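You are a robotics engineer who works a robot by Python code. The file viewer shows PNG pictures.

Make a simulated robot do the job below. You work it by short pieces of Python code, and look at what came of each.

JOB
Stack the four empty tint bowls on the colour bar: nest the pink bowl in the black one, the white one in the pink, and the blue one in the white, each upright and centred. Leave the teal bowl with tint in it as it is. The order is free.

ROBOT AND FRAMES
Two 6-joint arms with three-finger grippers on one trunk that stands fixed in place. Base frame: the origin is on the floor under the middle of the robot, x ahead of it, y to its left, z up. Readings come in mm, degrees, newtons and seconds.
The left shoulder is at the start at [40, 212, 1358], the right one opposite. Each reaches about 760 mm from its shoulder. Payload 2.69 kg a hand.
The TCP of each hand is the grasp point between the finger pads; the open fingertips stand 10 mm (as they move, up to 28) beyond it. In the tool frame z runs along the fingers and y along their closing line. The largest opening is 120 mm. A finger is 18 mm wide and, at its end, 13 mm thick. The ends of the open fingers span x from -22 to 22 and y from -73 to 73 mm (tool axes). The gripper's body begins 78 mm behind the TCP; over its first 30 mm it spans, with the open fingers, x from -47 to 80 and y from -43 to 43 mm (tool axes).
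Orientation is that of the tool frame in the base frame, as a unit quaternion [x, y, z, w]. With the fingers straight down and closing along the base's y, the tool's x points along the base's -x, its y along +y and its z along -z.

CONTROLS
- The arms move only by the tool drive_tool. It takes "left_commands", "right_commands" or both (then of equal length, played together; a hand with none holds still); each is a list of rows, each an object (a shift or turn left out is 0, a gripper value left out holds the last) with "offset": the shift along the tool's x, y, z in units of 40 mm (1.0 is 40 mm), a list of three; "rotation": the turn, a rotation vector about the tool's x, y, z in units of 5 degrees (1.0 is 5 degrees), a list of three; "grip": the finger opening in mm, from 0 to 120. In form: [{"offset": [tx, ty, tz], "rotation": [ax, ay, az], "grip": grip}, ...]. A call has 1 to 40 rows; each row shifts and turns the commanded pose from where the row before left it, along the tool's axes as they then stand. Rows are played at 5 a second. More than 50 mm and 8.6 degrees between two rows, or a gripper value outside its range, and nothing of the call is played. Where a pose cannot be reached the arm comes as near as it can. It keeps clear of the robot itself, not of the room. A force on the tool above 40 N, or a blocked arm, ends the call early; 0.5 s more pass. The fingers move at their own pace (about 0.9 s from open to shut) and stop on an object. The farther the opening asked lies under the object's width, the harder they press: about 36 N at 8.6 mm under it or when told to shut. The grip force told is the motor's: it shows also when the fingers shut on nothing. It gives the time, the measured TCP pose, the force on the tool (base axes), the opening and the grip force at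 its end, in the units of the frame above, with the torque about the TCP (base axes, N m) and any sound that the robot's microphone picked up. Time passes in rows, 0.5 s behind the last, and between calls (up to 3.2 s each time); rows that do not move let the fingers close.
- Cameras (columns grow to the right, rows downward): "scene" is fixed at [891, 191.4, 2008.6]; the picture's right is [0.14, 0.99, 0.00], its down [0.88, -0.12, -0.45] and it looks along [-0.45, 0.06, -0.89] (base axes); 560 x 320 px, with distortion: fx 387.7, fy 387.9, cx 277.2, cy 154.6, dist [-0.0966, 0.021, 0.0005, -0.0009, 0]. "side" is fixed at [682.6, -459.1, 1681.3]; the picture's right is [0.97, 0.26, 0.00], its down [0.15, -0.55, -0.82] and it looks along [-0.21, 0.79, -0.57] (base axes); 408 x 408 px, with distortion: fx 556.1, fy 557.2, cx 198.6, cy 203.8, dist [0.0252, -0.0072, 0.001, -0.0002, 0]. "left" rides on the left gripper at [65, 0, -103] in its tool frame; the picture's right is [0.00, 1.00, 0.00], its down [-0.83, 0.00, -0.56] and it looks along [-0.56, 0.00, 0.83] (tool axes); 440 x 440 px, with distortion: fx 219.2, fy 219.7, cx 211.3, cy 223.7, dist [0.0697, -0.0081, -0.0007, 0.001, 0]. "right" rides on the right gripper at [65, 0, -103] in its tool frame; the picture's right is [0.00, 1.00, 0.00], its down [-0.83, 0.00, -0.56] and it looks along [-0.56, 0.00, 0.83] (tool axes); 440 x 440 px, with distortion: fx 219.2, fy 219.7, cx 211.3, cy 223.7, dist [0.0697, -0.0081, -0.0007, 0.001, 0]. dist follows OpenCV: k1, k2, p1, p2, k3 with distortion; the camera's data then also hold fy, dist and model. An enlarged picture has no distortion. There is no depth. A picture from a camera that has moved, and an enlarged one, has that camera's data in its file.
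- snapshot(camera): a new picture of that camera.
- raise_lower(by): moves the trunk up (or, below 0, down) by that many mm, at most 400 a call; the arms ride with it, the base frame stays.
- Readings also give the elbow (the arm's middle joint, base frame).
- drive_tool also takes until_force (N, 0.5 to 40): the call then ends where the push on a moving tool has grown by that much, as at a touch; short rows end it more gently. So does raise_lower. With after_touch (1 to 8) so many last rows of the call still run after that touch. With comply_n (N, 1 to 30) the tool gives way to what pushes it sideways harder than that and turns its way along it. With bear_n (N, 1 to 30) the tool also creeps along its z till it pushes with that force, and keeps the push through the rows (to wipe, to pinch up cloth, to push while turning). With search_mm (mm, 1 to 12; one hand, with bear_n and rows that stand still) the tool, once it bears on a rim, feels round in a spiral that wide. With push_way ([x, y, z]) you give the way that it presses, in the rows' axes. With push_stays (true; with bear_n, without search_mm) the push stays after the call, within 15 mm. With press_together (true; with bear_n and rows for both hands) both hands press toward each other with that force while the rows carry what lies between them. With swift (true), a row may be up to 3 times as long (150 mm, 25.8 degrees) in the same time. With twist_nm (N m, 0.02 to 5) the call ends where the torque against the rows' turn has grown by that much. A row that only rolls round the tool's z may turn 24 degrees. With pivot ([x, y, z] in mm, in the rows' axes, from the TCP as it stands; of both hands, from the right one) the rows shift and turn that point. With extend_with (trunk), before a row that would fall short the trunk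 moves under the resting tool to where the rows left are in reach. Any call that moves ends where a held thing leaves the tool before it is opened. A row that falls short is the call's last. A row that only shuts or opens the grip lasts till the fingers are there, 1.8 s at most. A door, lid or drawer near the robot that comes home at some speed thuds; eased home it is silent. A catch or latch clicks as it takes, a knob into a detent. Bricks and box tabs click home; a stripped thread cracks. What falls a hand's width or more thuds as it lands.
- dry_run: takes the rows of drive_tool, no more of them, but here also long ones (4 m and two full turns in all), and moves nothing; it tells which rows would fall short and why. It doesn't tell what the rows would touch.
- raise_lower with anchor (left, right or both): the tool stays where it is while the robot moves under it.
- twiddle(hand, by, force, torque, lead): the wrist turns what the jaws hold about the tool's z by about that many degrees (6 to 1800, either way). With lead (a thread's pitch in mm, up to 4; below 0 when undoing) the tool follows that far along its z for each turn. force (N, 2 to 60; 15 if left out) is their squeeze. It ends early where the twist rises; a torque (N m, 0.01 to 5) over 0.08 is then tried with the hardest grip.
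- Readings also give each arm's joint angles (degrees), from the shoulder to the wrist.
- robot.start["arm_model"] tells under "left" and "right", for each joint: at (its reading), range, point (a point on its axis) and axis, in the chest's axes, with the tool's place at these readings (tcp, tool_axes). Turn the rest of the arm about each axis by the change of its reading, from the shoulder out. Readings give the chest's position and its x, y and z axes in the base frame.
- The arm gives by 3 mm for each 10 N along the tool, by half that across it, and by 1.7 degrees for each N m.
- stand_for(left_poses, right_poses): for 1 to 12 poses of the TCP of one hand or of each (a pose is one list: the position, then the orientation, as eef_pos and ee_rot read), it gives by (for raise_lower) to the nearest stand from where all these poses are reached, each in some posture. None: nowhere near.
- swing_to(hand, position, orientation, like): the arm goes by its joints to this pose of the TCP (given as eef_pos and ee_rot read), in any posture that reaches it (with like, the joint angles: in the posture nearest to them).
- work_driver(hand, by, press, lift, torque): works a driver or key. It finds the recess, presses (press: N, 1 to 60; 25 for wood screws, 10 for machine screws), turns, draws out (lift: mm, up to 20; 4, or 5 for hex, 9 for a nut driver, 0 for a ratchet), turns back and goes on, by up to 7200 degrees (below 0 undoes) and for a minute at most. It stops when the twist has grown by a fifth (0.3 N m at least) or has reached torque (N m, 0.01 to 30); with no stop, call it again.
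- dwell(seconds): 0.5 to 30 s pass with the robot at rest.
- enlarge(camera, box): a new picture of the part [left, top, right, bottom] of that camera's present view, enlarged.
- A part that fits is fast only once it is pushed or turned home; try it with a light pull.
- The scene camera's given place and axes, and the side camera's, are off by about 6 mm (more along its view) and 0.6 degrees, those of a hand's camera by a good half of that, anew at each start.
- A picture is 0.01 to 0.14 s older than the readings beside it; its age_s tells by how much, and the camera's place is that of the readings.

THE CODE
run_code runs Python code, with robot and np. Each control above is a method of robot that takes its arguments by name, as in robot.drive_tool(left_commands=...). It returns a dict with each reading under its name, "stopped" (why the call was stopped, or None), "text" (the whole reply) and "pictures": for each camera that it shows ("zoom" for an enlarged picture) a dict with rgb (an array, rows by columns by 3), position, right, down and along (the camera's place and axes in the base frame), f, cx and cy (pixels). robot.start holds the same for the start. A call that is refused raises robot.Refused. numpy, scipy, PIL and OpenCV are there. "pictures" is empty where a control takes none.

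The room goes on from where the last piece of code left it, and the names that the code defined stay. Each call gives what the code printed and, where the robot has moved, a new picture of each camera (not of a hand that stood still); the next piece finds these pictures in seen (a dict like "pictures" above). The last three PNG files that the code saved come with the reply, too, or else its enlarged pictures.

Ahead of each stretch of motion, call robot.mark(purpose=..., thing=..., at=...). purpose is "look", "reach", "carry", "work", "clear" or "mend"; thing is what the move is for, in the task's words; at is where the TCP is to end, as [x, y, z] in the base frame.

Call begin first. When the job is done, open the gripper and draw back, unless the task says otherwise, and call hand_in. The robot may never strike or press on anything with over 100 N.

Request:
begin()

```text
The code runs in /workdir/runs/start0.
clock: 0.0
left_eef_pos: [353.1, 431.8, 1203.8]
left_ee_rot: [0.0, 1.0, 0.001, 0.0]
left_force: [-0.4, -0.5, 0.2]
left_torque: [-0.03, 0.0, 0.0]
left_gripper_width: 120.1
left_grasp_force: 0.0
left_joint angles: [-20.9, 128.2, 0.0, 99.7, 124.8, -63.3, 8.5]
left_elbow: [130.1, 444.9, 1516.3]
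right_eef_pos: [552.6, -211.9, 1136.5]
right_ee_rot: [-0.001, 1.0, 0.0, 0.001]
right_force: [-0.3, 0.2, 0.2]
right_torque: [-0.01, -0.02, 0.0]
right_gripper_width: 120.3
right_grasp_force: 0.1
right_joint angles: [69.3, 0.0, 0.0, 45.9, 0.0, -115.2, 0.0]
right_elbow: [324.2, -212.1, 1279.4]
trunk travel left (down, up): [-485.0, 12.0]
chest position: [0.4, 0.0, 1359.4]
chest axes: [[1.0, 0.0, -0.0002], [0.0, 1.0, -0.0002], [0.0002, 0.0002, 1.0]]
at 0 s; pictures: scene, right, left, side
```

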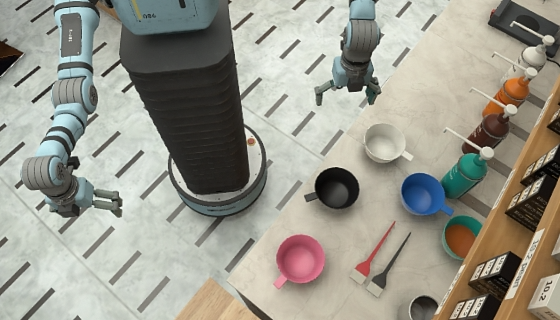

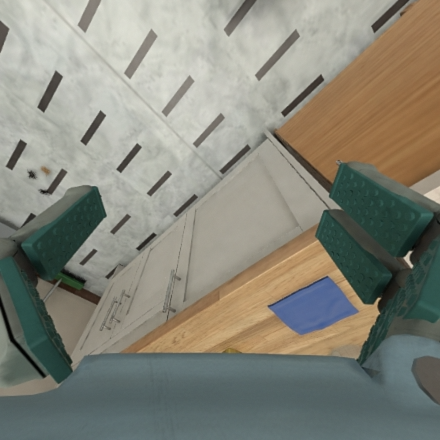

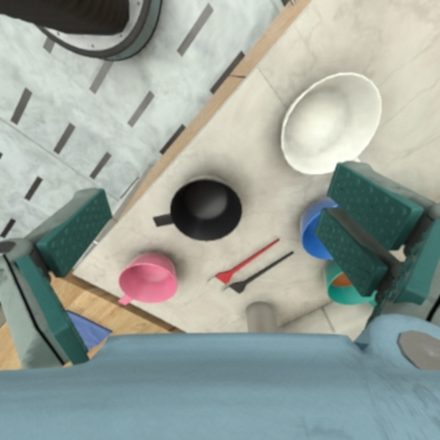

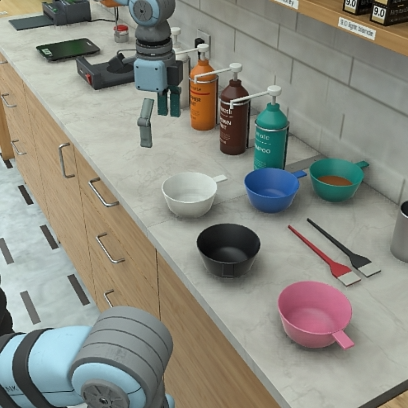

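```python
import pprint
for k,v in robot.start.items():
    if k!='pictures': print(k, v)
for c,p in robot.start['pictures'].items():
    print(c,{k:v for k,v in p.items() if k!='rgb'})
z1=robot.enlarge(camera='scene',box=[260,100,500,310])
z2=robot.enlarge(camera='side',box=[150,140,380,370])
print(z1['text'],z1['pictures']['zoom']['rgb'].shape,{k:v for k,v in z1['pictures']['zoom'].items() if k!='rgb'})
```

```text
stopped None
text clock: 0.0
left_eef_pos: [353.1, 431.8, 1203.8]
left_ee_rot: [0.0, 1.0, 0.001, 0.0]
left_force: [-0.4, -0.5, 0.2]
left_torque: [-0.03, 0.0, 0.0]
left_gripper_width: 120.1
left_grasp_force: 0.0
left_joint angles: [-20.9, 128.2, 0.0, 99.7, 124.8, -63.3, 8.5]
left_elbow: [130.1, 444.9, 1516.3]
right_eef_pos: [552.6, -211.9, 1136.5]
right_ee_rot: [-0.001, 1.0, 0.0, 0.001]
right_force: [-0.3, 0.2, 0.2]
right_torque: [-0.01, -0.02, 0.0]
right_gripper_width: 120.3
right_grasp_force: 0.1
right_joint angles: [69.3, 0.0, 0.0, 45.9, 0.0, -115.2, 0.0]
right_elbow: [324.2, -212.1, 1279.4]
trunk travel left (down, up): [-485.0, 12.0]
chest position: [0.4, 0.0, 1359.4]
chest axes: [[1.0, 0.0, -0.0002], [0.0, 1.0, -0.0002], [0.0002, 0.0002, 1.0]]
clock 0.0
left_eef_pos [353.1, 431.8, 1203.8]
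left_ee_rot [0.0, 1.0, 0.001, 0.0]
left_force [-0.4, -0.5, 0.2]
left_torque [-0.03, 0.0, 0.0]
left_gripper_width 120.1
left_grasp_force 0.0
left_joint angles [-20.9, 128.2, 0.0, 99.7, 124.8, -63.3, 8.5]
left_elbow [130.1, 444.9, 1516.3]
right_eef_pos [552.6, -211.9, 1136.5]
right_ee_rot [-0.001, 1.0, 0.0, 0.001]
right_force [-0.3, 0.2, 0.2]
right_torque [-0.01, -0.02, 0.0]
right_gripper_width 120.3
right_grasp_force 0.1
right_joint angles [69.3, 0.0, 0.0, 45.9, 0.0, -115.2, 0.0]
right_elbow [324.2, -212.1, 1279.4]
trunk travel left (down, up) [-485.0, 12.0]
chest position [0.4, 0.0, 1359.4]
chest axes [[1.0, 0.0, -0.0002], [0.0, 1.0, -0.0002], [0.0002, 0.0002, 1.0]]
arm_model {'left': {'at': [-20.93, 128.24, 0.0, 99.69, 124.78, -63.26, 8.52], 'range': [[-66.0, 170.0], [-23.0, 147.0], [0.0, 0.0], [2.0, 144.0], [-164.0, 164.0], [-115.0, 115.0], [-172.0, 172.0]], 'point': [[39.7, 147.1, 0.1], [39.7, 211.8, 0.1], [59.2, 280.9, 51.0], [130.4, 442.0, 159.8], [208.3, 453.4, 139.5], [351.9, 431.9, 66.6], [351.9, 431.9, 11.6]], 'axis': [[0.0, -1.0, -0.0002], [0.9341, 0.0001, -0.3571], [0.0, 0.0, 0.0], [-0.2805, 0.6191, -0.7335], [-0.8835, 0.1321, 0.4493], [-0.1481, -0.989, -0.0003], [-0.0008, -0.0002, 1.0]], 'slides': [False, False, False, False, False, False, False], 'tcp': [352.0, 432.0, -153.8], 'tool_axes': [[-1.0, -0.0001, -0.0008], [-0.0001, 1.0, 0.0002], [0.0008, 0.0002, -1.0]]}, 'right': {'at': [69.27, 0.0, 0.0, 45.89, -0.01, -115.17, -0.02], 'range': [[-66.0, 170.0], [-23.0, 147.0], [0.0, 0.0], [2.0, 144.0], [-164.0, 164.0], [-115.0, 115.0], [-172.0, 172.0]], 'point': [[39.7, -147.6, 0.1], [39.7, -212.3, 0.1], [122.0, -212.3, -31.1], [323.7, -212.3, -77.7], [404.7, -212.3, -70.3], [551.7, -212.3, -1.2], [551.7, -212.3, -56.2]], 'axis': [[0.0, -1.0, -0.0002], [-0.3539, 0.0002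, -0.9353], [0.0, 0.0, 0.0], [0.0, -1.0, -0.0002], [0.905, 0.0, 0.4253], [-0.0001, -1.0, 0.0], [0.0001, 0.0, -1.0]], 'slides': [False, False, False, False, False, False, False], 'tcp': [551.7, -212.3, -221.6], 'tool_axes': [[-1.0, -0.0002, -0.0001], [-0.0002, 1.0, 0.0], [0.0001, 0.0, -1.0]]}}
scene {'position': array([ 891. ,  191.4, 2008.6]), 'right': array([0.1351, 0.9908, 0.    ]), 'down': array([ 0.8845, -0.1206, -0.4506]), 'along': array([-0.4464,  0.0609, -0.8927]), 'f': 387.7, 'cx': 277.2, 'cy': 154.6, 'fy': 387.9, 'dist': array([-0.0966,  0.021 ,  0.0005, -0.0009,  0.    ]), 'model': 'radial', 'age_s': 0.068}
right {'position': array([ 489.1, -212.4, 1239.4]), 'right': array([-5.7e-03,  1.0e+00, -3.0e-04]), 'down': array([0.8312, 0.005 , 0.5559]), 'along': array([ 0.5559,  0.0029, -0.8312]), 'f': 219.2, 'cx': 211.3, 'cy': 223.7, 'fy': 219.7, 'dist': array([ 0.0697, -0.0081, -0.0007,  0.001 ,  0.    ]), 'model': 'radial', 'age_s': 0.049}
left {'position': array([ 288. ,  433.5, 1308.5]), 'right': array([ 5.3e-03,  1.0e+00, -8.0e-04]), 'down': array([ 0.8311, -0.0039,  0.5561]), 'along': array([ 0.5561, -0.0036, -0.8311]), 'f': 219.2, 'cx': 211.3, 'cy': 223.7, 'fy': 219.7, 'dist': array([ 0.0697, -0.0081, -0.0007,  0.001 ,  0.    ]), 'model': 'radial', 'age_s': 0.039}
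side {'position': array([ 682.6, -459.1, 1681.3]), 'right': array([0.9658, 0.2592, 0.    ]), 'down': array([ 0.1484, -0.5528, -0.82  ]), 'along': array([-0.2125,  0.792 , -0.5724]), 'f': 556.1, 'cx': 198.6, 'cy': 203.8, 'fy': 557.2, 'dist': array([ 0.0252, -0.0072,  0.001 , -0.0002,  0.    ]), 'model': 'radial', 'age_s': 0.079}
1.45 times; it has an f, cx and cy of its own (318, 560, 3) {'position': array([ 891. ,  191.4, 2008.6]), 'right': array([0.1351, 0.9908, 0.    ]), 'down': array([ 0.8845, -0.1206, -0.4506]), 'along': array([-0.4464,  0.0609, -0.8927]), 'f': 562.1, 'cx': 123.0, 'cy': 82.0, 'age_s': 0.068}
at 0 s; pictures: 002_zoom.png, 003_zoom.png
```

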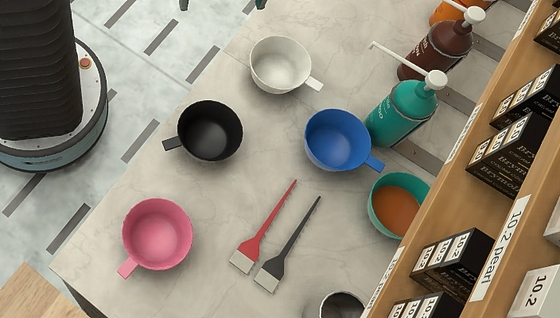

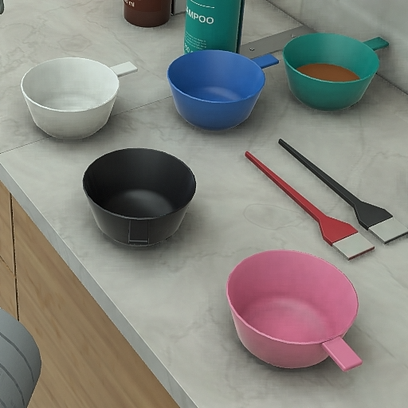

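```python
from PIL import Image
import cv2
boxes={'scene':{'black':(334,189),'pink':(300,261),'white':(386,144),'blue':(425,195)},
       'side':{'black':(228,251),'pink':(316,314),'white':(192,195),'blue':(274,189)},
       'left':{'black':(200,210),'pink':(148,279),'white':(332,125)}}
Z={}
for cam,d in boxes.items():
    for n,(u,v) in d.items():
        if cam=='scene': b=[u-58,v-33,u+58,v+33]
        elif cam=='side': b=[u-48,v-48,u+48,v+48]
        else: b=[u-60,v-60,u+60,v+60]
        r=robot.enlarge(camera=cam,box=b)
        Z[cam,n]=r['pictures']['zoom']
        p=Z[cam,n]
        print(cam,n,p['rgb'].shape,p['f'],p['cx'],p['cy'])
def tile(ims,nc):
    h=max(i.shape[0] for i in ims);w=max(i.shape[1] for i in ims)
    nr=(len(ims)+nc-1)//nc
    o=np.zeros((h*nr,w*nc,3),np.uint8)
    for k,i in enumerate(ims):
        o[(k//nc)*h:(k//nc)*h+i.shape[0],(k%nc)*w:(k%nc)*w+i.shape[1]]=i
    return o
for cam in boxes:
    Image.fromarray(tile([Z[cam,n]['rgb'] for n in boxes[cam]],2)).save(f't_{cam}.png')
```

```text
scene black (318, 560, 3) 1848.2 6.0 -6.9
scene pink (318, 560, 3) 1812.0 171.1 -344.1
scene white (318, 560, 3) 1819.0 -239.1 210.1
scene blue (318, 560, 3) 1776.6 -413.9 -31.4
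side black (408, 408, 3) 2364.5 78.9 3.9
side pink (408, 408, 3) 2368.5 -294.9 -262.9
side white (408, 408, 3) 2364.5 232.0 241.1
side blue (408, 408, 3) 2366.5 -116.6 266.7
left black (440, 440, 3) 808.2 261.0 269.4
left pink (440, 440, 3) 818.4 451.9 17.4
left white (440, 440, 3) 833.9 -220.1 580.1
at 0 s; pictures: t_scene.png, t_side.png, t_left.png
```

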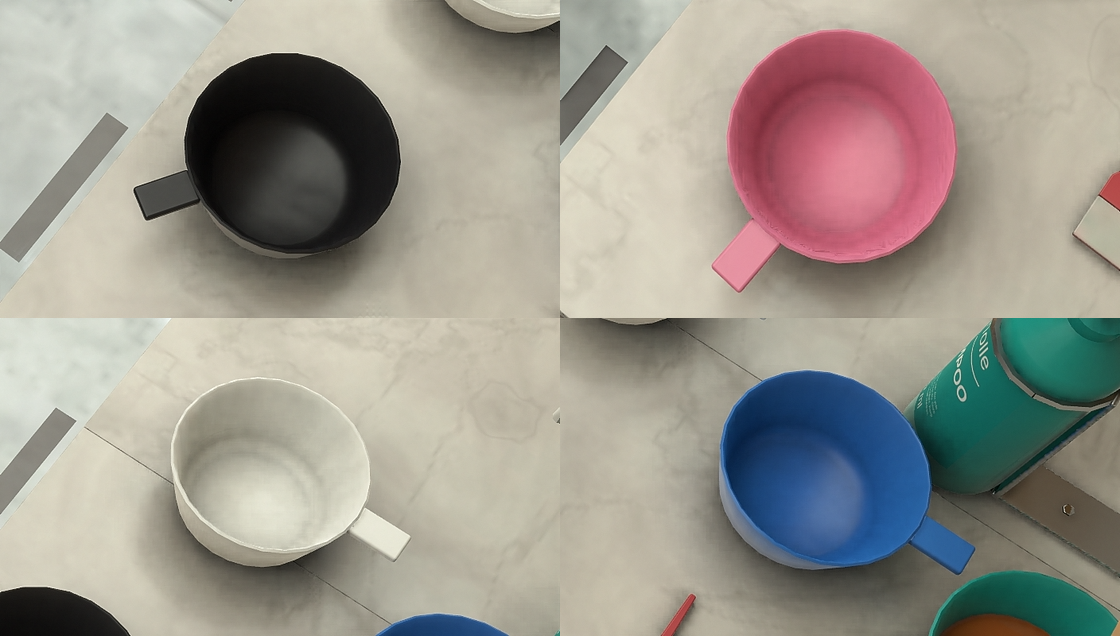

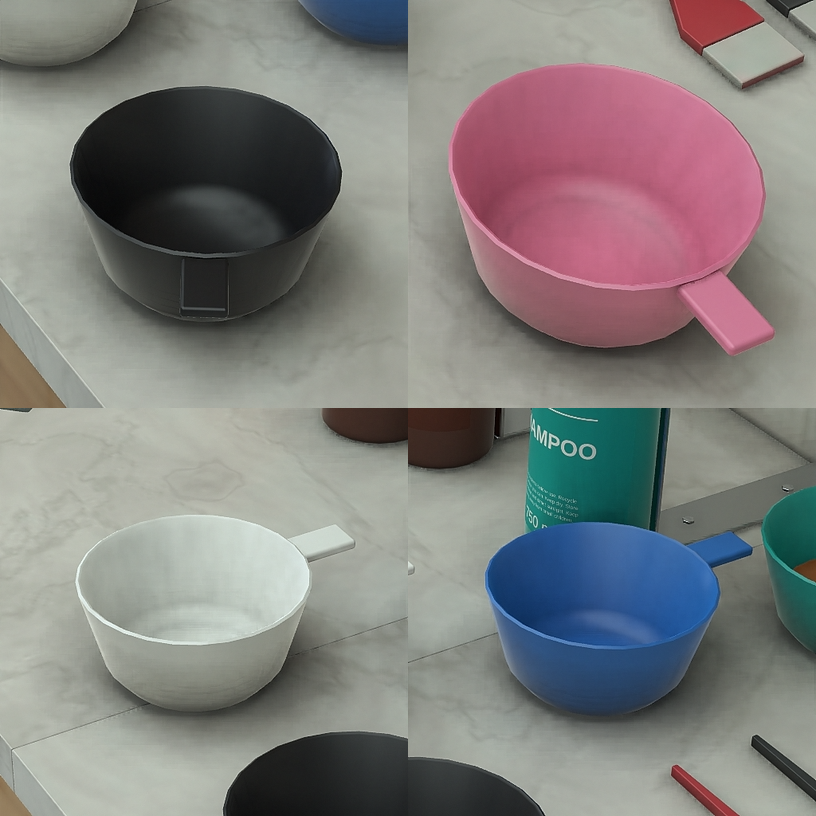

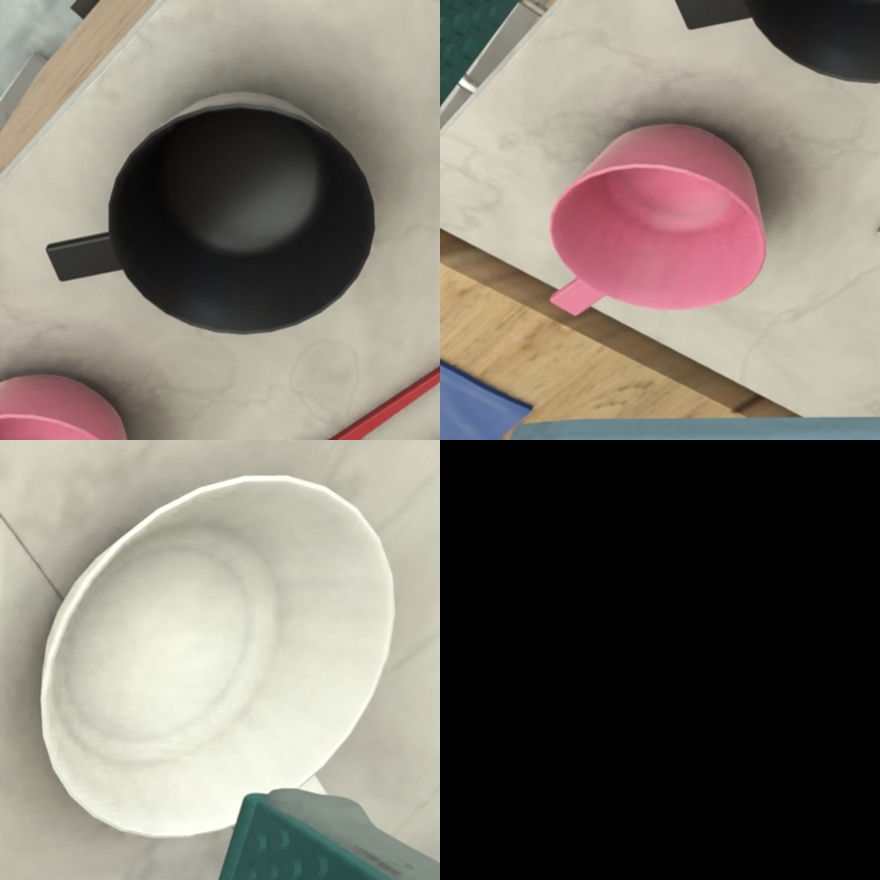

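```python
from scipy.optimize import least_squares
from scipy.spatial.transform import Rotation as Rot
from scipy.ndimage import map_coordinates, gaussian_filter
pts={
('scene','black'):((0,0),[(285,53),(340,66),(380,100),(400,155),(387,205),(345,243),(290,254),(235,238),(186,160),(195,108),(235,67)]),
('scene','pink'):((560,0),[(835,30),(890,42),(935,80),(957,145),(944,205),(895,252),(840,263),(790,252),(727,150),(740,92),(780,46)]),
('scene','white'):((0,318),[(260,377),(310,388),(350,418),(370,470),(362,510),(325,543),(275,552),(220,538),(180,497),(171,460),(185,415),(215,390)]),
('scene','blue'):((560,318),[(815,370),(870,385),(910,420),(931,480),(920,528),(885,558),(835,568),(780,553),(740,518),(720,455),(733,410),(765,381)]),
('side','black'):((0,0),[(205,86),(280,100),(325,131),(342,175),(325,217),(270,248),(205,256),(130,241),(85,205),(70,165),(88,125),(140,95)]),
('side','pink'):((408,0),[(580,64),(660,76),(730,120),(767,195),(750,243),(700,279),(630,291),(550,276),(485,237),(449,160),(470,106),(520,74)]),
('side','white'):((0,408),[(195,515),(255,525),(297,549),(312,580),(295,614),(250,638),(190,645),(130,635),(90,610),(76,580),(92,547),(135,523)]),
('side','blue'):((408,408),[(595,521),(660,532),(705,560),(721,592),(703,625),(660,644),(610,648),(550,638),(503,612),(485,578),(503,545),(545,526)]),
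('left','black'):((0,0),[(240,105),(310,122),(355,163),(375,220),(355,283),(305,322),(245,334),(180,319),(130,278),(109,220),(130,160),(180,118)]),
('left','pink'):((440,0),[(640,164),(700,176),(745,205),(766,250),(750,287),(715,305),(670,310),(620,299),(570,268),(551,225),(565,190),(600,169)]),
('left','white'):((0,440),[(270,476),(325,486),(365,520),(395,605),(380,680),(345,745),(170,837),(120,829),(75,800),(41,700),(60,610),(110,545),(195,490)]),
}
PT={k:np.array(v[1],float)-np.array(v[0]) for k,v in pts.items()}
def camRT(p,d=None):
    R=np.array([p['right'],p['down'],p['along']],float).T
    U,_,Vt=np.linalg.svd(R);R=U@Vt
    t=np.array(p['position'],float)
    if d is not None:
        t=t+R@d[:3]; R=R@Rot.from_rotvec(np.radians(d[3:])).as_matrix()
    return R,t
def rays(p,uv,d=None):
    uv=np.atleast_2d(np.array(uv,float))
    R,t=camRT(p,d)
    if 'dist' in p:
        K=np.array([[p['f'],0,p['cx']],[0,p['fy'],p['cy']],[0,0,1]])
        xy=cv2.undistortPoints(uv.reshape(-1,1,2),K,np.array(p['dist'])).reshape(-1,2)
    else: xy=(uv-[p['cx'],p['cy']])/p['f']
    v=np.c_[xy,np.ones(len(xy))]@R.T
    return t,v
def onz(p,uv,z,d=None):
    t,v=rays(p,uv,d)
    return t+v*((z-t[2])/v[:,2])[:,None]
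def proj(p,X,d=None):
    R,t=camRT(p,d)
    c=(np.atleast_2d(X)-t)@R
    if 'dist' in p:
        K=np.array([[p['f'],0,p['cx']],[0,p['fy'],p['cy']],[0,0,1]])
        return cv2.projectPoints(c,np.zeros(3),np.zeros(3),K,np.array(p['dist']))[0].reshape(-1,2)
    return c[:,:2]/c[:,2:]*p['f']+[p['cx'],p['cy']]
names=['black','pink','white','blue'];cams=['scene','side','left']
def fit(same=False):
    def res(x):
        B=x[:16].reshape(4,4);D=x[16:].reshape(3,6);r=[]
        for (c,n),uv in PT.items():
            b=B[names.index(n)];d=D[cams.index(c)]
            X=onz(Z[c,n],uv,b[2],d)
            r+=list((np.hypot(*(X[:,:2]-b[:2]).T)-b[3])/0.6)
        for i in range(3):
            s=1 if i<2 else .55
            r+=list(D[i]/(np.array([3.5,3.5,6,.35,.35,.35])*s))
        if same:
            r+=list((B[1:,2]-B[0,2])/.1)+list((B[1:,3]-B[0,3])/.05)
        return np.array(r)
    x0=np.r_[[500,420,960,65,680,290,960,65,380,580,960,65,560,670,960,65],np.zeros(18)]
    s=least_squares(res,x0)
    return s
np.set_printoptions(precision=2,suppress=True,linewidth=150)
for same in (False,True):
    s=fit(same);print(s.cost,len(s.fun));print(s.x[:16].reshape(4,4));print(s.x[16:].reshape(3,6))
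    print(np.sqrt(np.diag(np.linalg.inv(s.jac.T@s.jac)))[:16])
```

```text
101.05952845727111 149
[[499.89 417.79 957.76  65.59]
 [689.22 281.81 958.86  66.01]
 [364.37 596.29 956.45  65.73]
 [549.28 666.55 958.59  66.14]]
[[ 4.69 -4.9  -4.18 -0.52 -0.5  -0.68]
 [-5.42 -3.31 -0.04 -0.3  -0.29 -0.3 ]
 [-1.67  1.17  8.95  0.08 -0.47 -0.03]]
[2.13 1.96 2.95 0.31 2.41 1.98 2.95 0.31 2.25 2.38 3.09 0.32 2.41 2.64 3.16 0.33]
116.65328456559872 155
[[497.93 418.26 958.42  65.78]
 [686.97 282.22 958.45  65.81]
 [362.93 596.31 958.35  65.75]
 [547.39 667.25 958.46  65.83]]
[[ 5.51 -4.49 -3.8  -0.39 -0.52 -0.63]
 [-4.11 -3.67  1.06 -0.24 -0.42  0.02]
 [-2.16  0.82  8.03  0.21 -0.36  0.13]]
[2.06 1.9  2.88 0.3  2.33 1.9  2.88 0.3  2.19 2.31 2.88 0.3  2.35 2.56 2.88 0.3 ]
at 0 s; pictures: none, as the robot has not moved
```

```python
B=s.x[:16].reshape(4,4);D=s.x[16:].reshape(3,6)
def circ(c,r,n=72):
    a=np.linspace(0,2*np.pi,n,endpoint=False)
    return np.c_[c[0]+r*np.cos(a),c[1]+r*np.sin(a),np.full(n,c[2])]
def overlay(p,Xs,d=None,sc=2):
    im=cv2.resize(np.ascontiguousarray(p['rgb']),None,fx=sc,fy=sc,interpolation=cv2.INTER_CUBIC)
    cols=[(255,255,0),(0,255,0),(255,0,0),(0,255,255)]
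    for i,X in enumerate(Xs):
        for u,v in proj(p,X,d):
            cv2.circle(im,(int(round((u+.5)*sc-.5)),int(round((v+.5)*sc-.5))),1,cols[i%4],-1)
    return im
for ci,c in enumerate(cams):
    ims=[overlay(Z[c,n],[circ(B[names.index(n)],B[names.index(n),3])],D[ci]) for n in boxes[c]]
    Image.fromarray(tile(ims,2)).save(f'o_{c}.png')
```

```text
at 0 s; pictures: o_side.png, o_left.png
```

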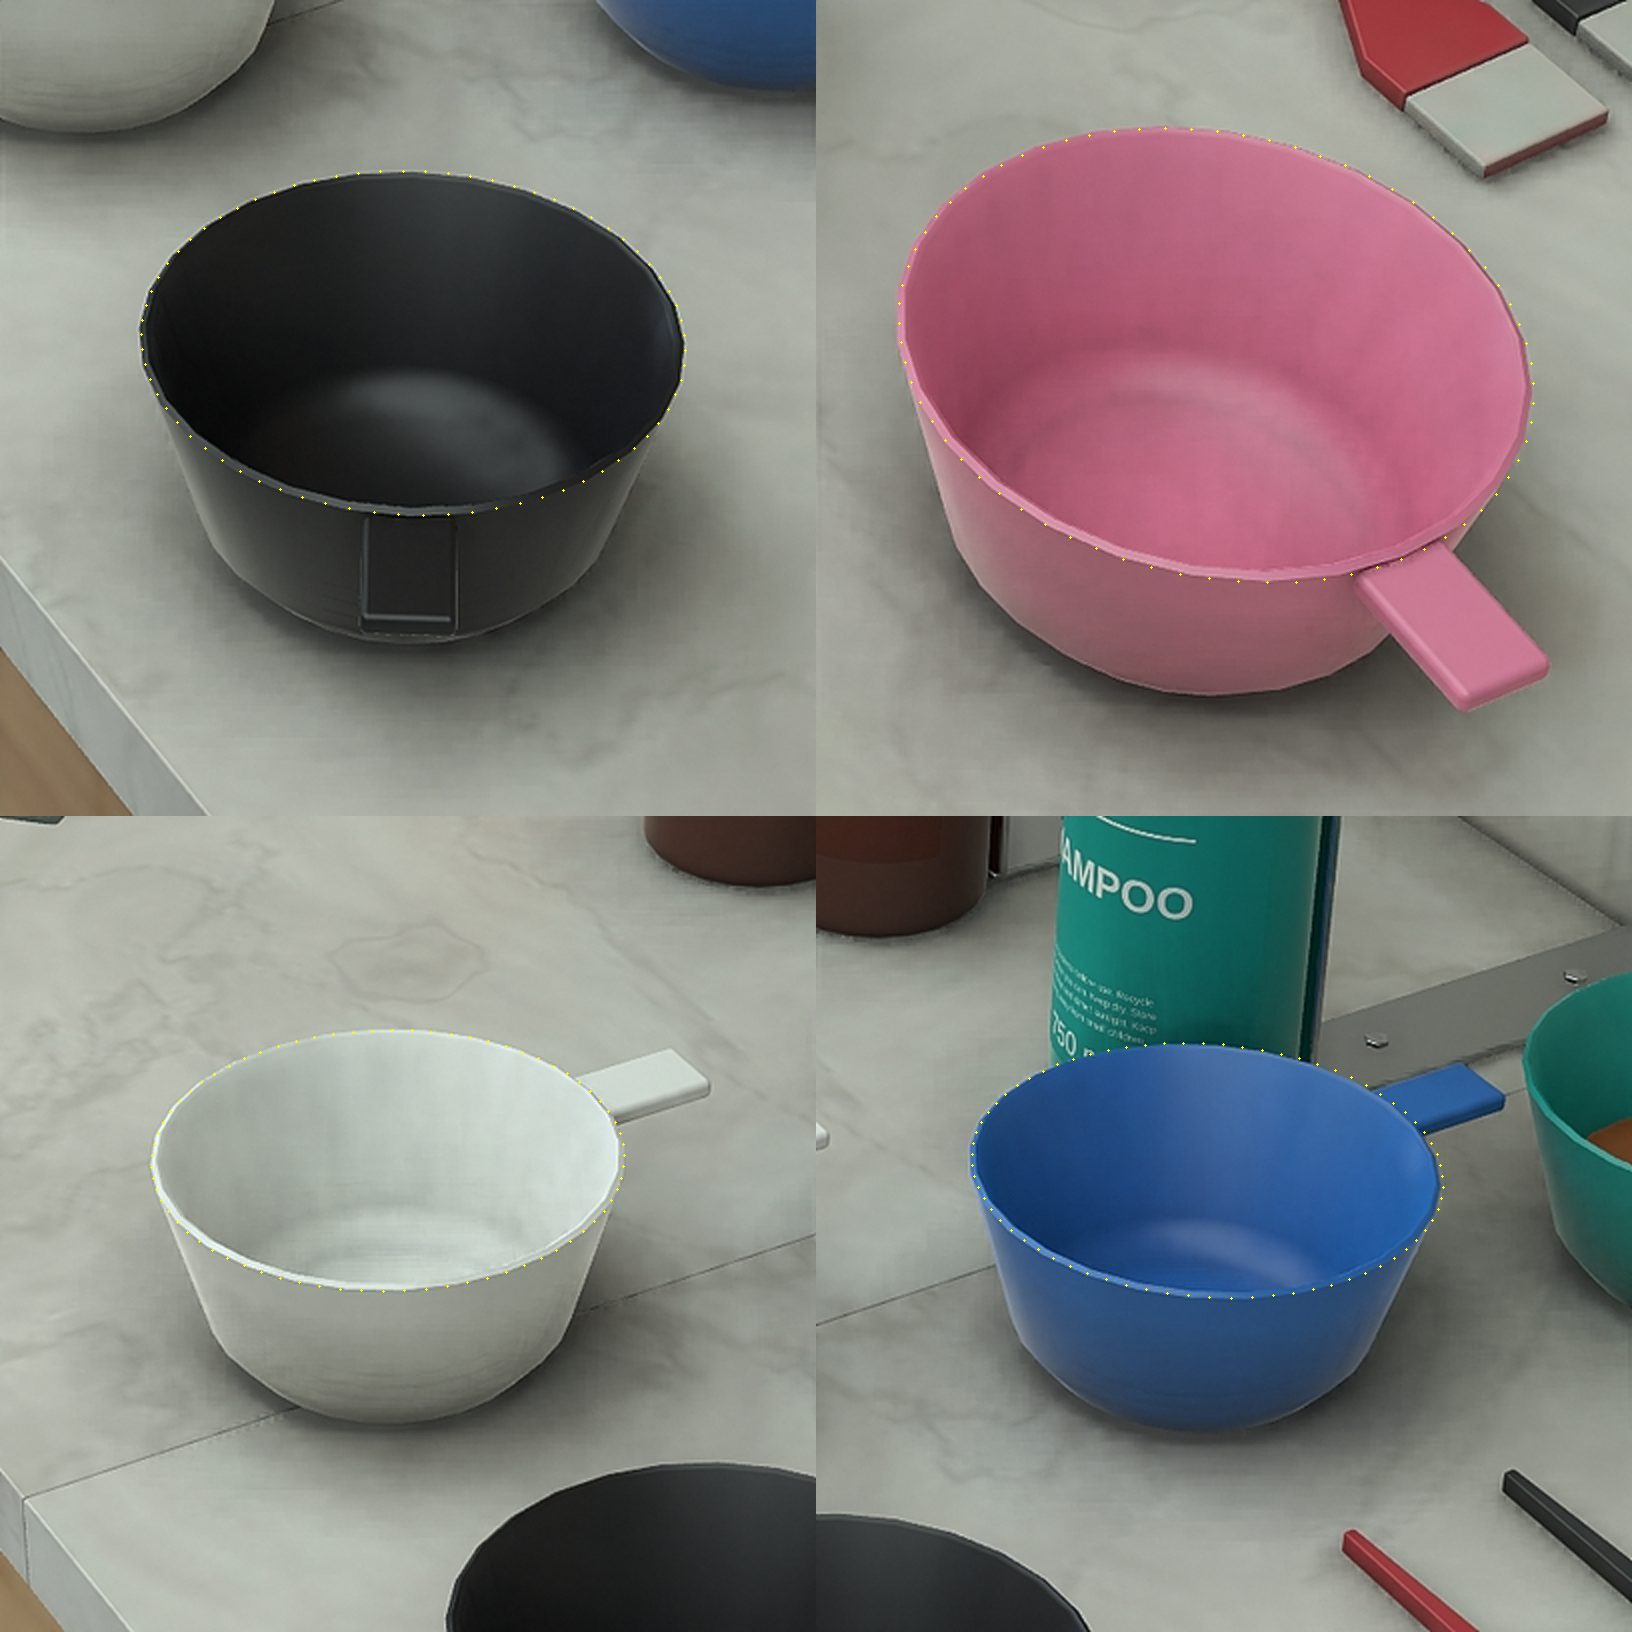

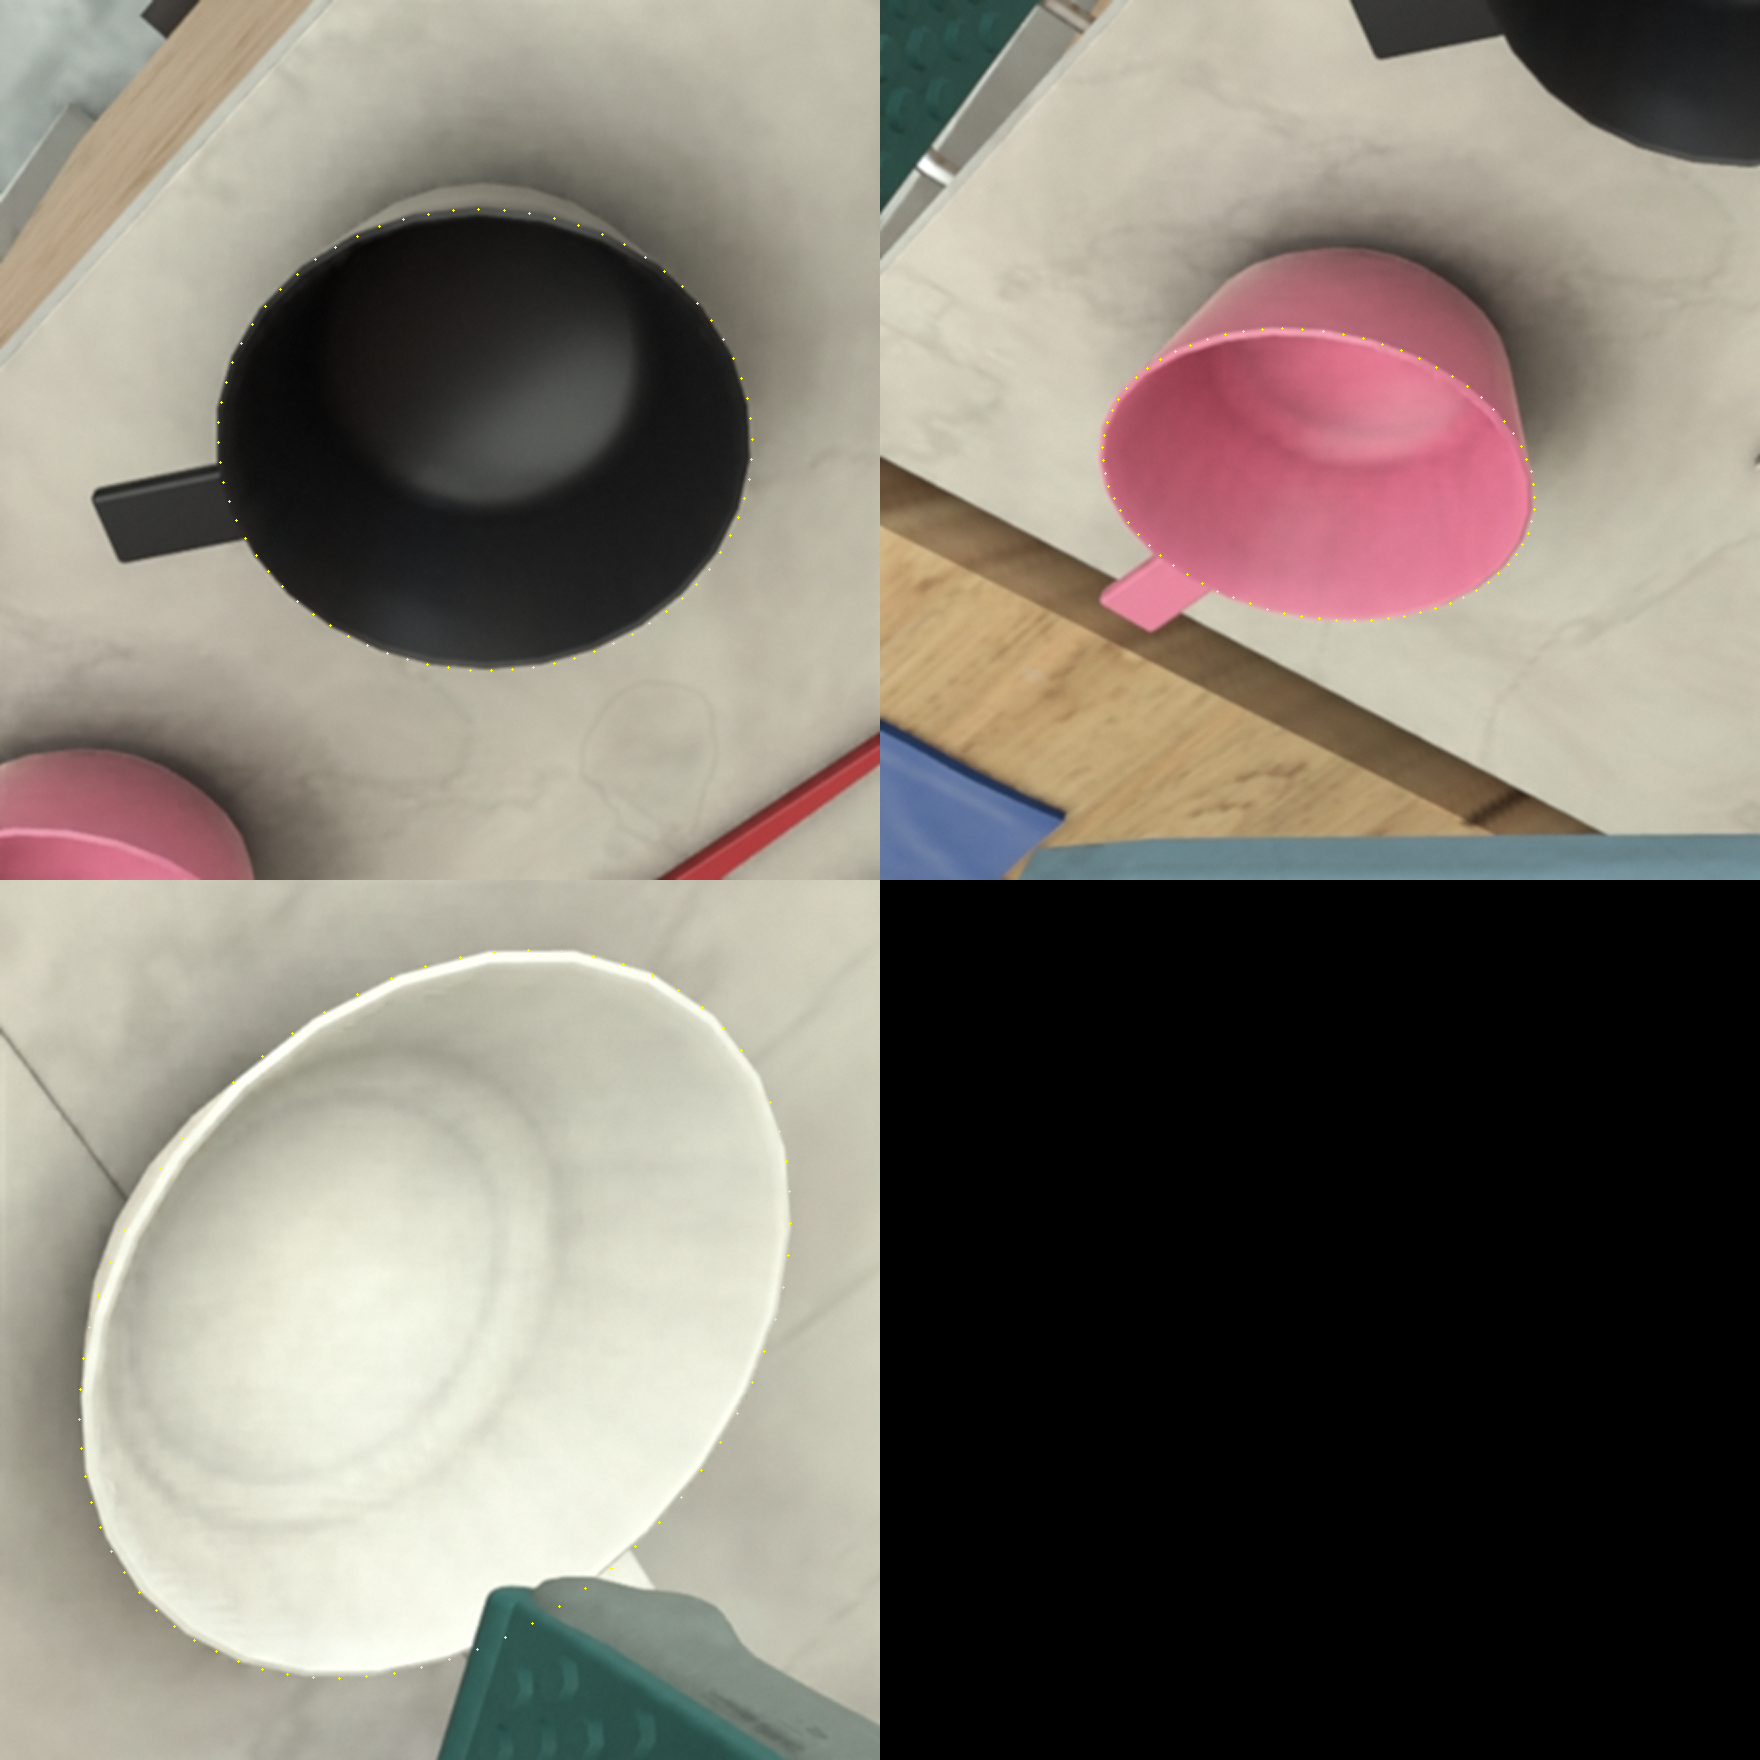

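```python
DD=dict(zip(cams,D))
def tri(obs):
    A=np.zeros((3,3));b=np.zeros(3);L=[]
    for p,uv,d in obs:
        t,v=rays(p,uv,d);v=v[0]/np.linalg.norm(v[0]);M=np.eye(3)-np.outer(v,v);A+=M;b+=M@t;L.append((M,t))
    X=np.linalg.solve(A,b)
    return X,[round(float(np.linalg.norm(M@(X-t))),1) for M,t in L]
def o(c,n,uv): return (Z[c,n],uv,DD[c])
print('seam at edge',tri([o('scene','white',(86,428-318)),o('side','white',(13,749-408))]))
print('pink tab a',tri([o('scene','pink',(712-560,265)),o('side','pink',(731-408,350)),o('left','pink',(550.5-440,300))]))
print('pink tab b',tri([o('scene','pink',(739-560,292)),o('side','pink',(774-408,329)),o('left','pink',(576-440,316))]))
print('black tab a',tri([o('scene','black',(134,187)),o('side','black',(181,309)),o('left','black',(47,249))]))
print('black tab b',tri([o('scene','black',(146,219)),o('side','black',(228,309)),o('left','black',(61,281))]))
print('white tab a',tri([o('scene','white',(411,536-318)),o('side','white',(336,524-408))]))
print('white tab b',tri([o('scene','white',(395,559-318)),o('side','white',(355,541-408))]))
print('blue tab a',tri([o('scene','blue',(975-560,547-318)),o('side','blue',(732-408,532-408))]))
print('blue tab b',tri([o('scene','blue',(960-560,572-318)),o('side','blue',(752-408,549-408))]))
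# profile: silhouettes in side view
for n,uvs in {'white':[(157/2,1185/2-408),(212/2,1325/2-408),(565/2,1325/2-408),(620/2,1185/2-408)],'black':[(150/2,375/2),(212/2,548/2),(612/2,550/2)],'blue':[(1020/2-408,1335/2-408),(1370/2-408,1355/2-408)]}.items():
    b=B[names.index(n)]
    for uv in uvs:
        t,v=rays(Z['side',n],uv,DD['side']);v=v[0]
        k=((b[:2]-t[:2])@v[:2])/(v[:2]@v[:2]);X=t+k*v
        print(n,np.linalg.norm(X[:2]-b[:2]).round(1),X[2].round(1))
za=robot.enlarge(camera='scene',box=[400,60,560,260])['pictures']['zoom']
zb=robot.enlarge(camera='side',box=[190,0,408,218])['pictures']['zoom']
zc=robot.enlarge(camera='side',box=[110,50,210,150])['pictures']['zoom']
```

```text
seam at edge (array([287.89, 498.03, 895.78]), [0.2, 0.2])
pink tab a (array([743.64, 200.28, 956.96]), [0.6, 0.5, 0.4])
pink tab b (array([759.42, 213.84, 957.99]), [0.5, 0.5, 0.2])
black tab a (array([508.85, 318.84, 956.88]), [0.7, 0.4, 0.5])
black tab b (array([529.33, 323.19, 956.9 ]), [0.5, 0.6, 0.4])
white tab a (array([425.75, 674.  , 956.58]), [0.3, 0.3])
white tab b (array([440.4, 659.3, 956.4]), [0.3, 0.3])
blue tab a (array([610.2 , 744.51, 955.97]), [0.8, 0.8])
blue tab b (array([623.78, 731.03, 954.44]), [0.4, 0.4])
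white 64.3 951.9
white 50.7 902.8
white 49.9 900.7
white 64.9 949.5
black 63.6 946.2
black 48.3 889.2
black 51.6 894.2
blue 49.1 896.4
blue 51.2 899.7
at 0 s; pictures: 015_zoom.png, 016_zoom.png, 017_zoom.png
```

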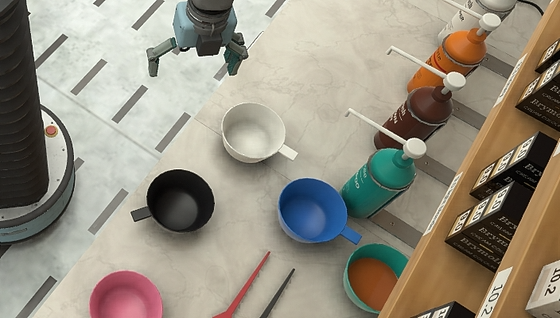

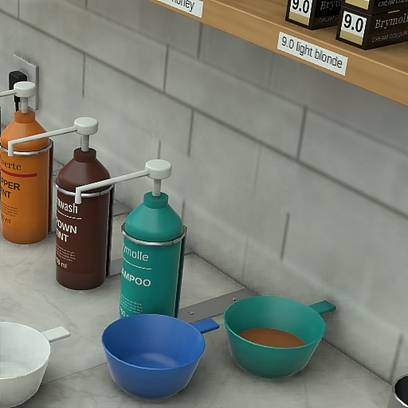

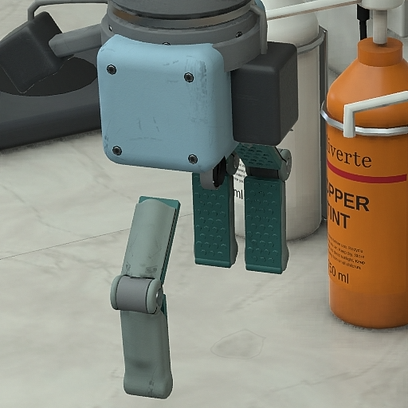

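```python
from scipy.optimize import brentq
sil={('side','white'):[(212/2,1325/2-408),(565/2,1320/2-408),(186/2,1260/2-408),(590/2,1260/2-408)],('side','black'):[(212/2,548/2),(612/2,548/2)],('side','blue'):[(1020/2-408,1335/2-408),(1370/2-408,1355/2-408)],('side','pink'):[(955/2-408,545/2)],('left','pink'):[(1503/2-440,350/2),(1222/2-440,295/2)]}
for (c,n),uvs in sil.items():
    b=B[names.index(n)]
    for uv in uvs:
        zs=np.linspace(890,958,200)
        X=np.array([onz(Z[c,n],uv,z,DD[c])[0] for z in zs]);d=np.hypot(*(X[:,:2]-b[:2]).T)
        f=lambda a:(d-(b[3]-(b[2]-zs)*np.tan(np.radians(a))))
        a=brentq(lambda a:f(a).min(),2,40)
        print(c,n,round(a,1),zs[f(a).argmin()].round(1),d[f(a).argmin()].round(1))
print('shampoo nozzle',tri([(za,(350,110),DD['scene']),(zb,(78,190),DD['side'])]))
print('shampoo head',tri([(za,(415,147),DD['scene']),(zb,(158,164),DD['side'])]))
print('brown nozzle',tri([(za,(391,47),DD['scene']),(zb,(10,143),DD['side'])]))
print('teal centre',onz(zb,(274,322),958,DD['side']))
print('shelf edge rays')
for z in (1300,1350,1400,1450):
    print(z,onz(za,[(380,310),(520,60)],z,DD['scene']).round(0).tolist(),onz(zb,[(215,0),(408,75)],z,DD['side']).round(0).tolist())
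P0=robot.start['pictures']
print('counter corner',onz(P0['scene'],(227,279),896,DD['scene']))
for z in (700,800,900):
    print('wood',z,onz(P0['scene'],[(210,279),(174,319)],z,DD['scene']).round(0).tolist(),onz(P0['right'],[(120,351),(315,226)],z).round(0).tolist())
AM=robot.start['arm_model']['left']
def fk(q,h=1359.4):
    R=np.eye(3);t=np.zeros(3);P=[]
    for i in range(7):
        p=np.array(AM['point'][i]);a=np.array(AM['axis'][i])
        P.append(R@p+t)
        if i==2: continue
        Ri=Rot.from_rotvec(a/np.linalg.norm(a)*np.radians(q[i]-AM['at'][i])).as_matrix()
        t=t+R@(p-Ri@p);R=R@Ri
    o_=np.array([0.4,0,h])
    return R@np.array(AM['tcp'])+t+o_,R@np.array(AM['tool_axes']).T,np.array(P)+o_
idx=[0,1,3,4,5,6];RG=np.array(AM['range'])[idx]
def ik(p,R,q0,h):
    def full(x): q=np.zeros(7);q[idx]=x;return q
    def res(x):
        pp,RR,_=fk(full(x),h)
        return np.r_[pp-p,200*Rot.from_matrix(RR@R.T).as_rotvec()]
    s=least_squares(res,np.clip(np.array(q0,float)[idx],RG[:,0]+.1,RG[:,1]-.1),bounds=(RG[:,0],RG[:,1]))
    return full(s.x),np.linalg.norm(s.fun)
print(fk(AM['at']))
```

```text
side white 16.2 910.5 51.9
side white 16.9 910.2 51.1
side white 16.7 934.1 58.4
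side white 16.2 931.7 58.0
side black 15.2 899.9 49.8
side black 13.6 904.7 52.8
side blue 15.9 903.3 50.1
side blue 14.7 906.4 52.1
side pink 15.3 901.3 50.2
left pink 17.1 903.3 48.8
left pink 17.2 912.6 51.6
shampoo nozzle (array([ 434.46,  705.46, 1136.17]), [0.5, 0.5])
shampoo head (array([ 520.96,  784.67, 1146.14]), [0.4, 0.4])
brown nozzle (array([ 315.3 ,  821.23, 1138.69]), [0.4, 0.4])
teal centre [[692.56 752.43 958.  ]]
shelf edge rays
1300 [[793.0, 558.0, 1300.0], [467.0, 887.0, 1300.0]] [[554.0, 978.0, 1300.0], [791.0, 736.0, 1300.0]]
1350 [[800.0, 533.0, 1350.0], [497.0, 839.0, 1350.0]] [[570.0, 791.0, 1350.0], [776.0, 580.0, 1350.0]]
1400 [[806.0, 507.0, 1400.0], [526.0, 791.0, 1400.0]] [[586.0, 604.0, 1400.0], [761.0, 425.0, 1400.0]]
1450 [[813.0, 482.0, 1450.0], [556.0, 742.0, 1450.0]] [[603.0, 417.0, 1450.0], [747.0, 269.0, 1450.0]]
counter corner [[707.35  74.09 896.  ]]
wood 700 [[669.0, -3.0, 700.0], [782.0, -125.0, 700.0]] [[1557.0, -628.0, 700.0], [856.0, 94.0, 700.0]]
wood 800 [[686.0, 12.0, 800.0], [790.0, -101.0, 800.0]] [[1359.0, -551.0, 800.0], [788.0, 37.0, 800.0]]
wood 900 [[703.0, 27.0, 900.0], [798.0, -76.0, 900.0]] [[1161.0, -474.0, 900.0], [720.0, -20.0, 900.0]]
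(array([ 352.4,  432. , 1205.6]), array([[-1., -0.,  0.],
       [-0.,  1.,  0.],
       [-0.,  0., -1.]]), array([[  40.1,  147.1, 1359.5],
       [  40.1,  211.8, 1359.5],
       [  59.6,  280.9, 1410.4],
       [ 130.8,  442. , 1519.2],
       [ 208.7,  453.4, 1498.9],
       [ 352.3,  431.9, 1426. ],
       [ 352.3,  431.9, 1371. ]]))
at 0 s; pictures: none, as the robot has not moved
```

```python
C={n:B[i,:3].copy() for i,n in enumerate(names)}
def gR(th,lean=16,roll=0):
    r=np.array([np.cos(np.radians(th)),np.sin(np.radians(th)),0]);up=np.array([0,0,1.]);l=np.radians(lean)
    y=-r*np.cos(l)+up*np.sin(l);z=-up*np.cos(l)-r*np.sin(l)
    return np.array([np.cross(y,z),y,z]).T@Rot.from_rotvec([0,np.radians(roll),0]).as_matrix(),r
def gpose(c,th,lean=16,depth=15,ext=28,roll=0):
    R,r=gR(th,lean,roll)
    return np.array(c)+65.6*r+R[:,1]*3.2+R[:,2]*(depth-ext),R
rng=np.random.default_rng(0)
def allik(p,R,h,n=14):
    out=[]
    for k in range(n):
        q0=np.zeros(7);q0[idx]=rng.uniform(RG[:,0],RG[:,1])
        if k==0:q0=np.array([69,10,0,40,0,-100,0.])
        q,e=ik(p,R,q0,h)
        if e<.5 and not any(np.abs(q-u).max()<2 for u in out): out.append(q)
    return out
for h in (1260,1200):
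  print('h',h)
  for n,th,lean,dz in [('pink',186,16,0),('pink',186,16,80),('black',204,16,10),('black',204,16,100),('white',230,16,0),('white',270,16,0),('blue',222,22,0)]:
    p,R=gpose(C[n]+[0,0,dz],th,lean)
    print(n,th,lean,dz,p)
    for q in allik(p,R,h,10): print('    ',q.round(0),'elbow',fk(q,h)[2][3].round(0))
```

```text
h 1260
pink 186 16 0 [621.22 275.31 971.83]
     [ 69.   6.   0.  29.   2. -82. -90.] elbow [ 322.  244. 1180.]
pink 186 16 80 [ 621.22  275.31 1051.83]
     [ 74.   7.   0.  36.   2. -94. -90.] elbow [ 328.  245. 1208.]
black 204 16 10 [437.54 391.37 981.8 ]
     [  29.   35.    0.  102.   30. -114.  -62.] elbow [ 181.  379. 1063.]
     [  29.   35.    0.  102. -150.  114.  118.] elbow [ 181.  379. 1063.]
     [-51. 145.   0. 102. -75.  20. 155.] elbow [ 245.  379. 1391.]
black 204 16 100 [ 437.54  391.37 1071.8 ]
     [-35. 144.   0. 103. 120. -33. -42.] elbow [ 199.  383. 1439.]
     [-35. 144.   0. 103. -60.  33. 138.] elbow [ 199.  383. 1439.]
white 230 16 0 [320.44 545.67 971.73]
white 270 16 0 [362.93 530.2  971.73]
     [  23.   52.    0.   89.   35. -112.   -7.] elbow [ 136.  444. 1107.]
     [ -50.  128.    0.   89.  -75.   43. -163.] elbow [ 195.  444. 1354.]
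     [-50. 128.   0.  89. 105. -43.  17.] elbow [ 195.  444. 1354.]
blue 222 22 0 [497.23 622.08 971.71]
h 1200
pink 186 16 0 [621.22 275.31 971.83]
     [ 72.   7.   0.  35.   2. -92. -90.] elbow [ 326.  245. 1138.]
pink 186 16 80 [ 621.22  275.31 1051.83]
     [ 83.   6.   0.  31.   1. -98. -90.] elbow [ 333.  245. 1192.]
black 204 16 10 [437.54 391.37 981.8 ]
     [-40. 144.   0. 103. 115. -28. -37.] elbow [ 214.  383. 1365.]
black 204 16 100 [ 437.54  391.37 1071.8 ]
     [-27. 146.   0. 101. -50.  41. 130.] elbow [ 174.  376. 1404.]
     [-27. 146.   0. 101. 130. -41. -50.] elbow [ 174.  376. 1404.]
white 230 16 0 [320.44 545.67 971.73]
white 270 16 0 [362.93 530.2  971.73]
     [ -37.  125.    0.   91.  -75.   54. -167.] elbow [ 164.  451. 1318.]
     [-37. 125.   0.  91. 105. -54.  13.] elbow [ 164.  451. 1318.]
blue 222 22 0 [497.23 622.08 971.71]
     [ 72.  43.   0.  24.  11. -78. -87.] elbow [ 253.  411. 1160.]
at 0 s; pictures: none, as the robot has not moved
```

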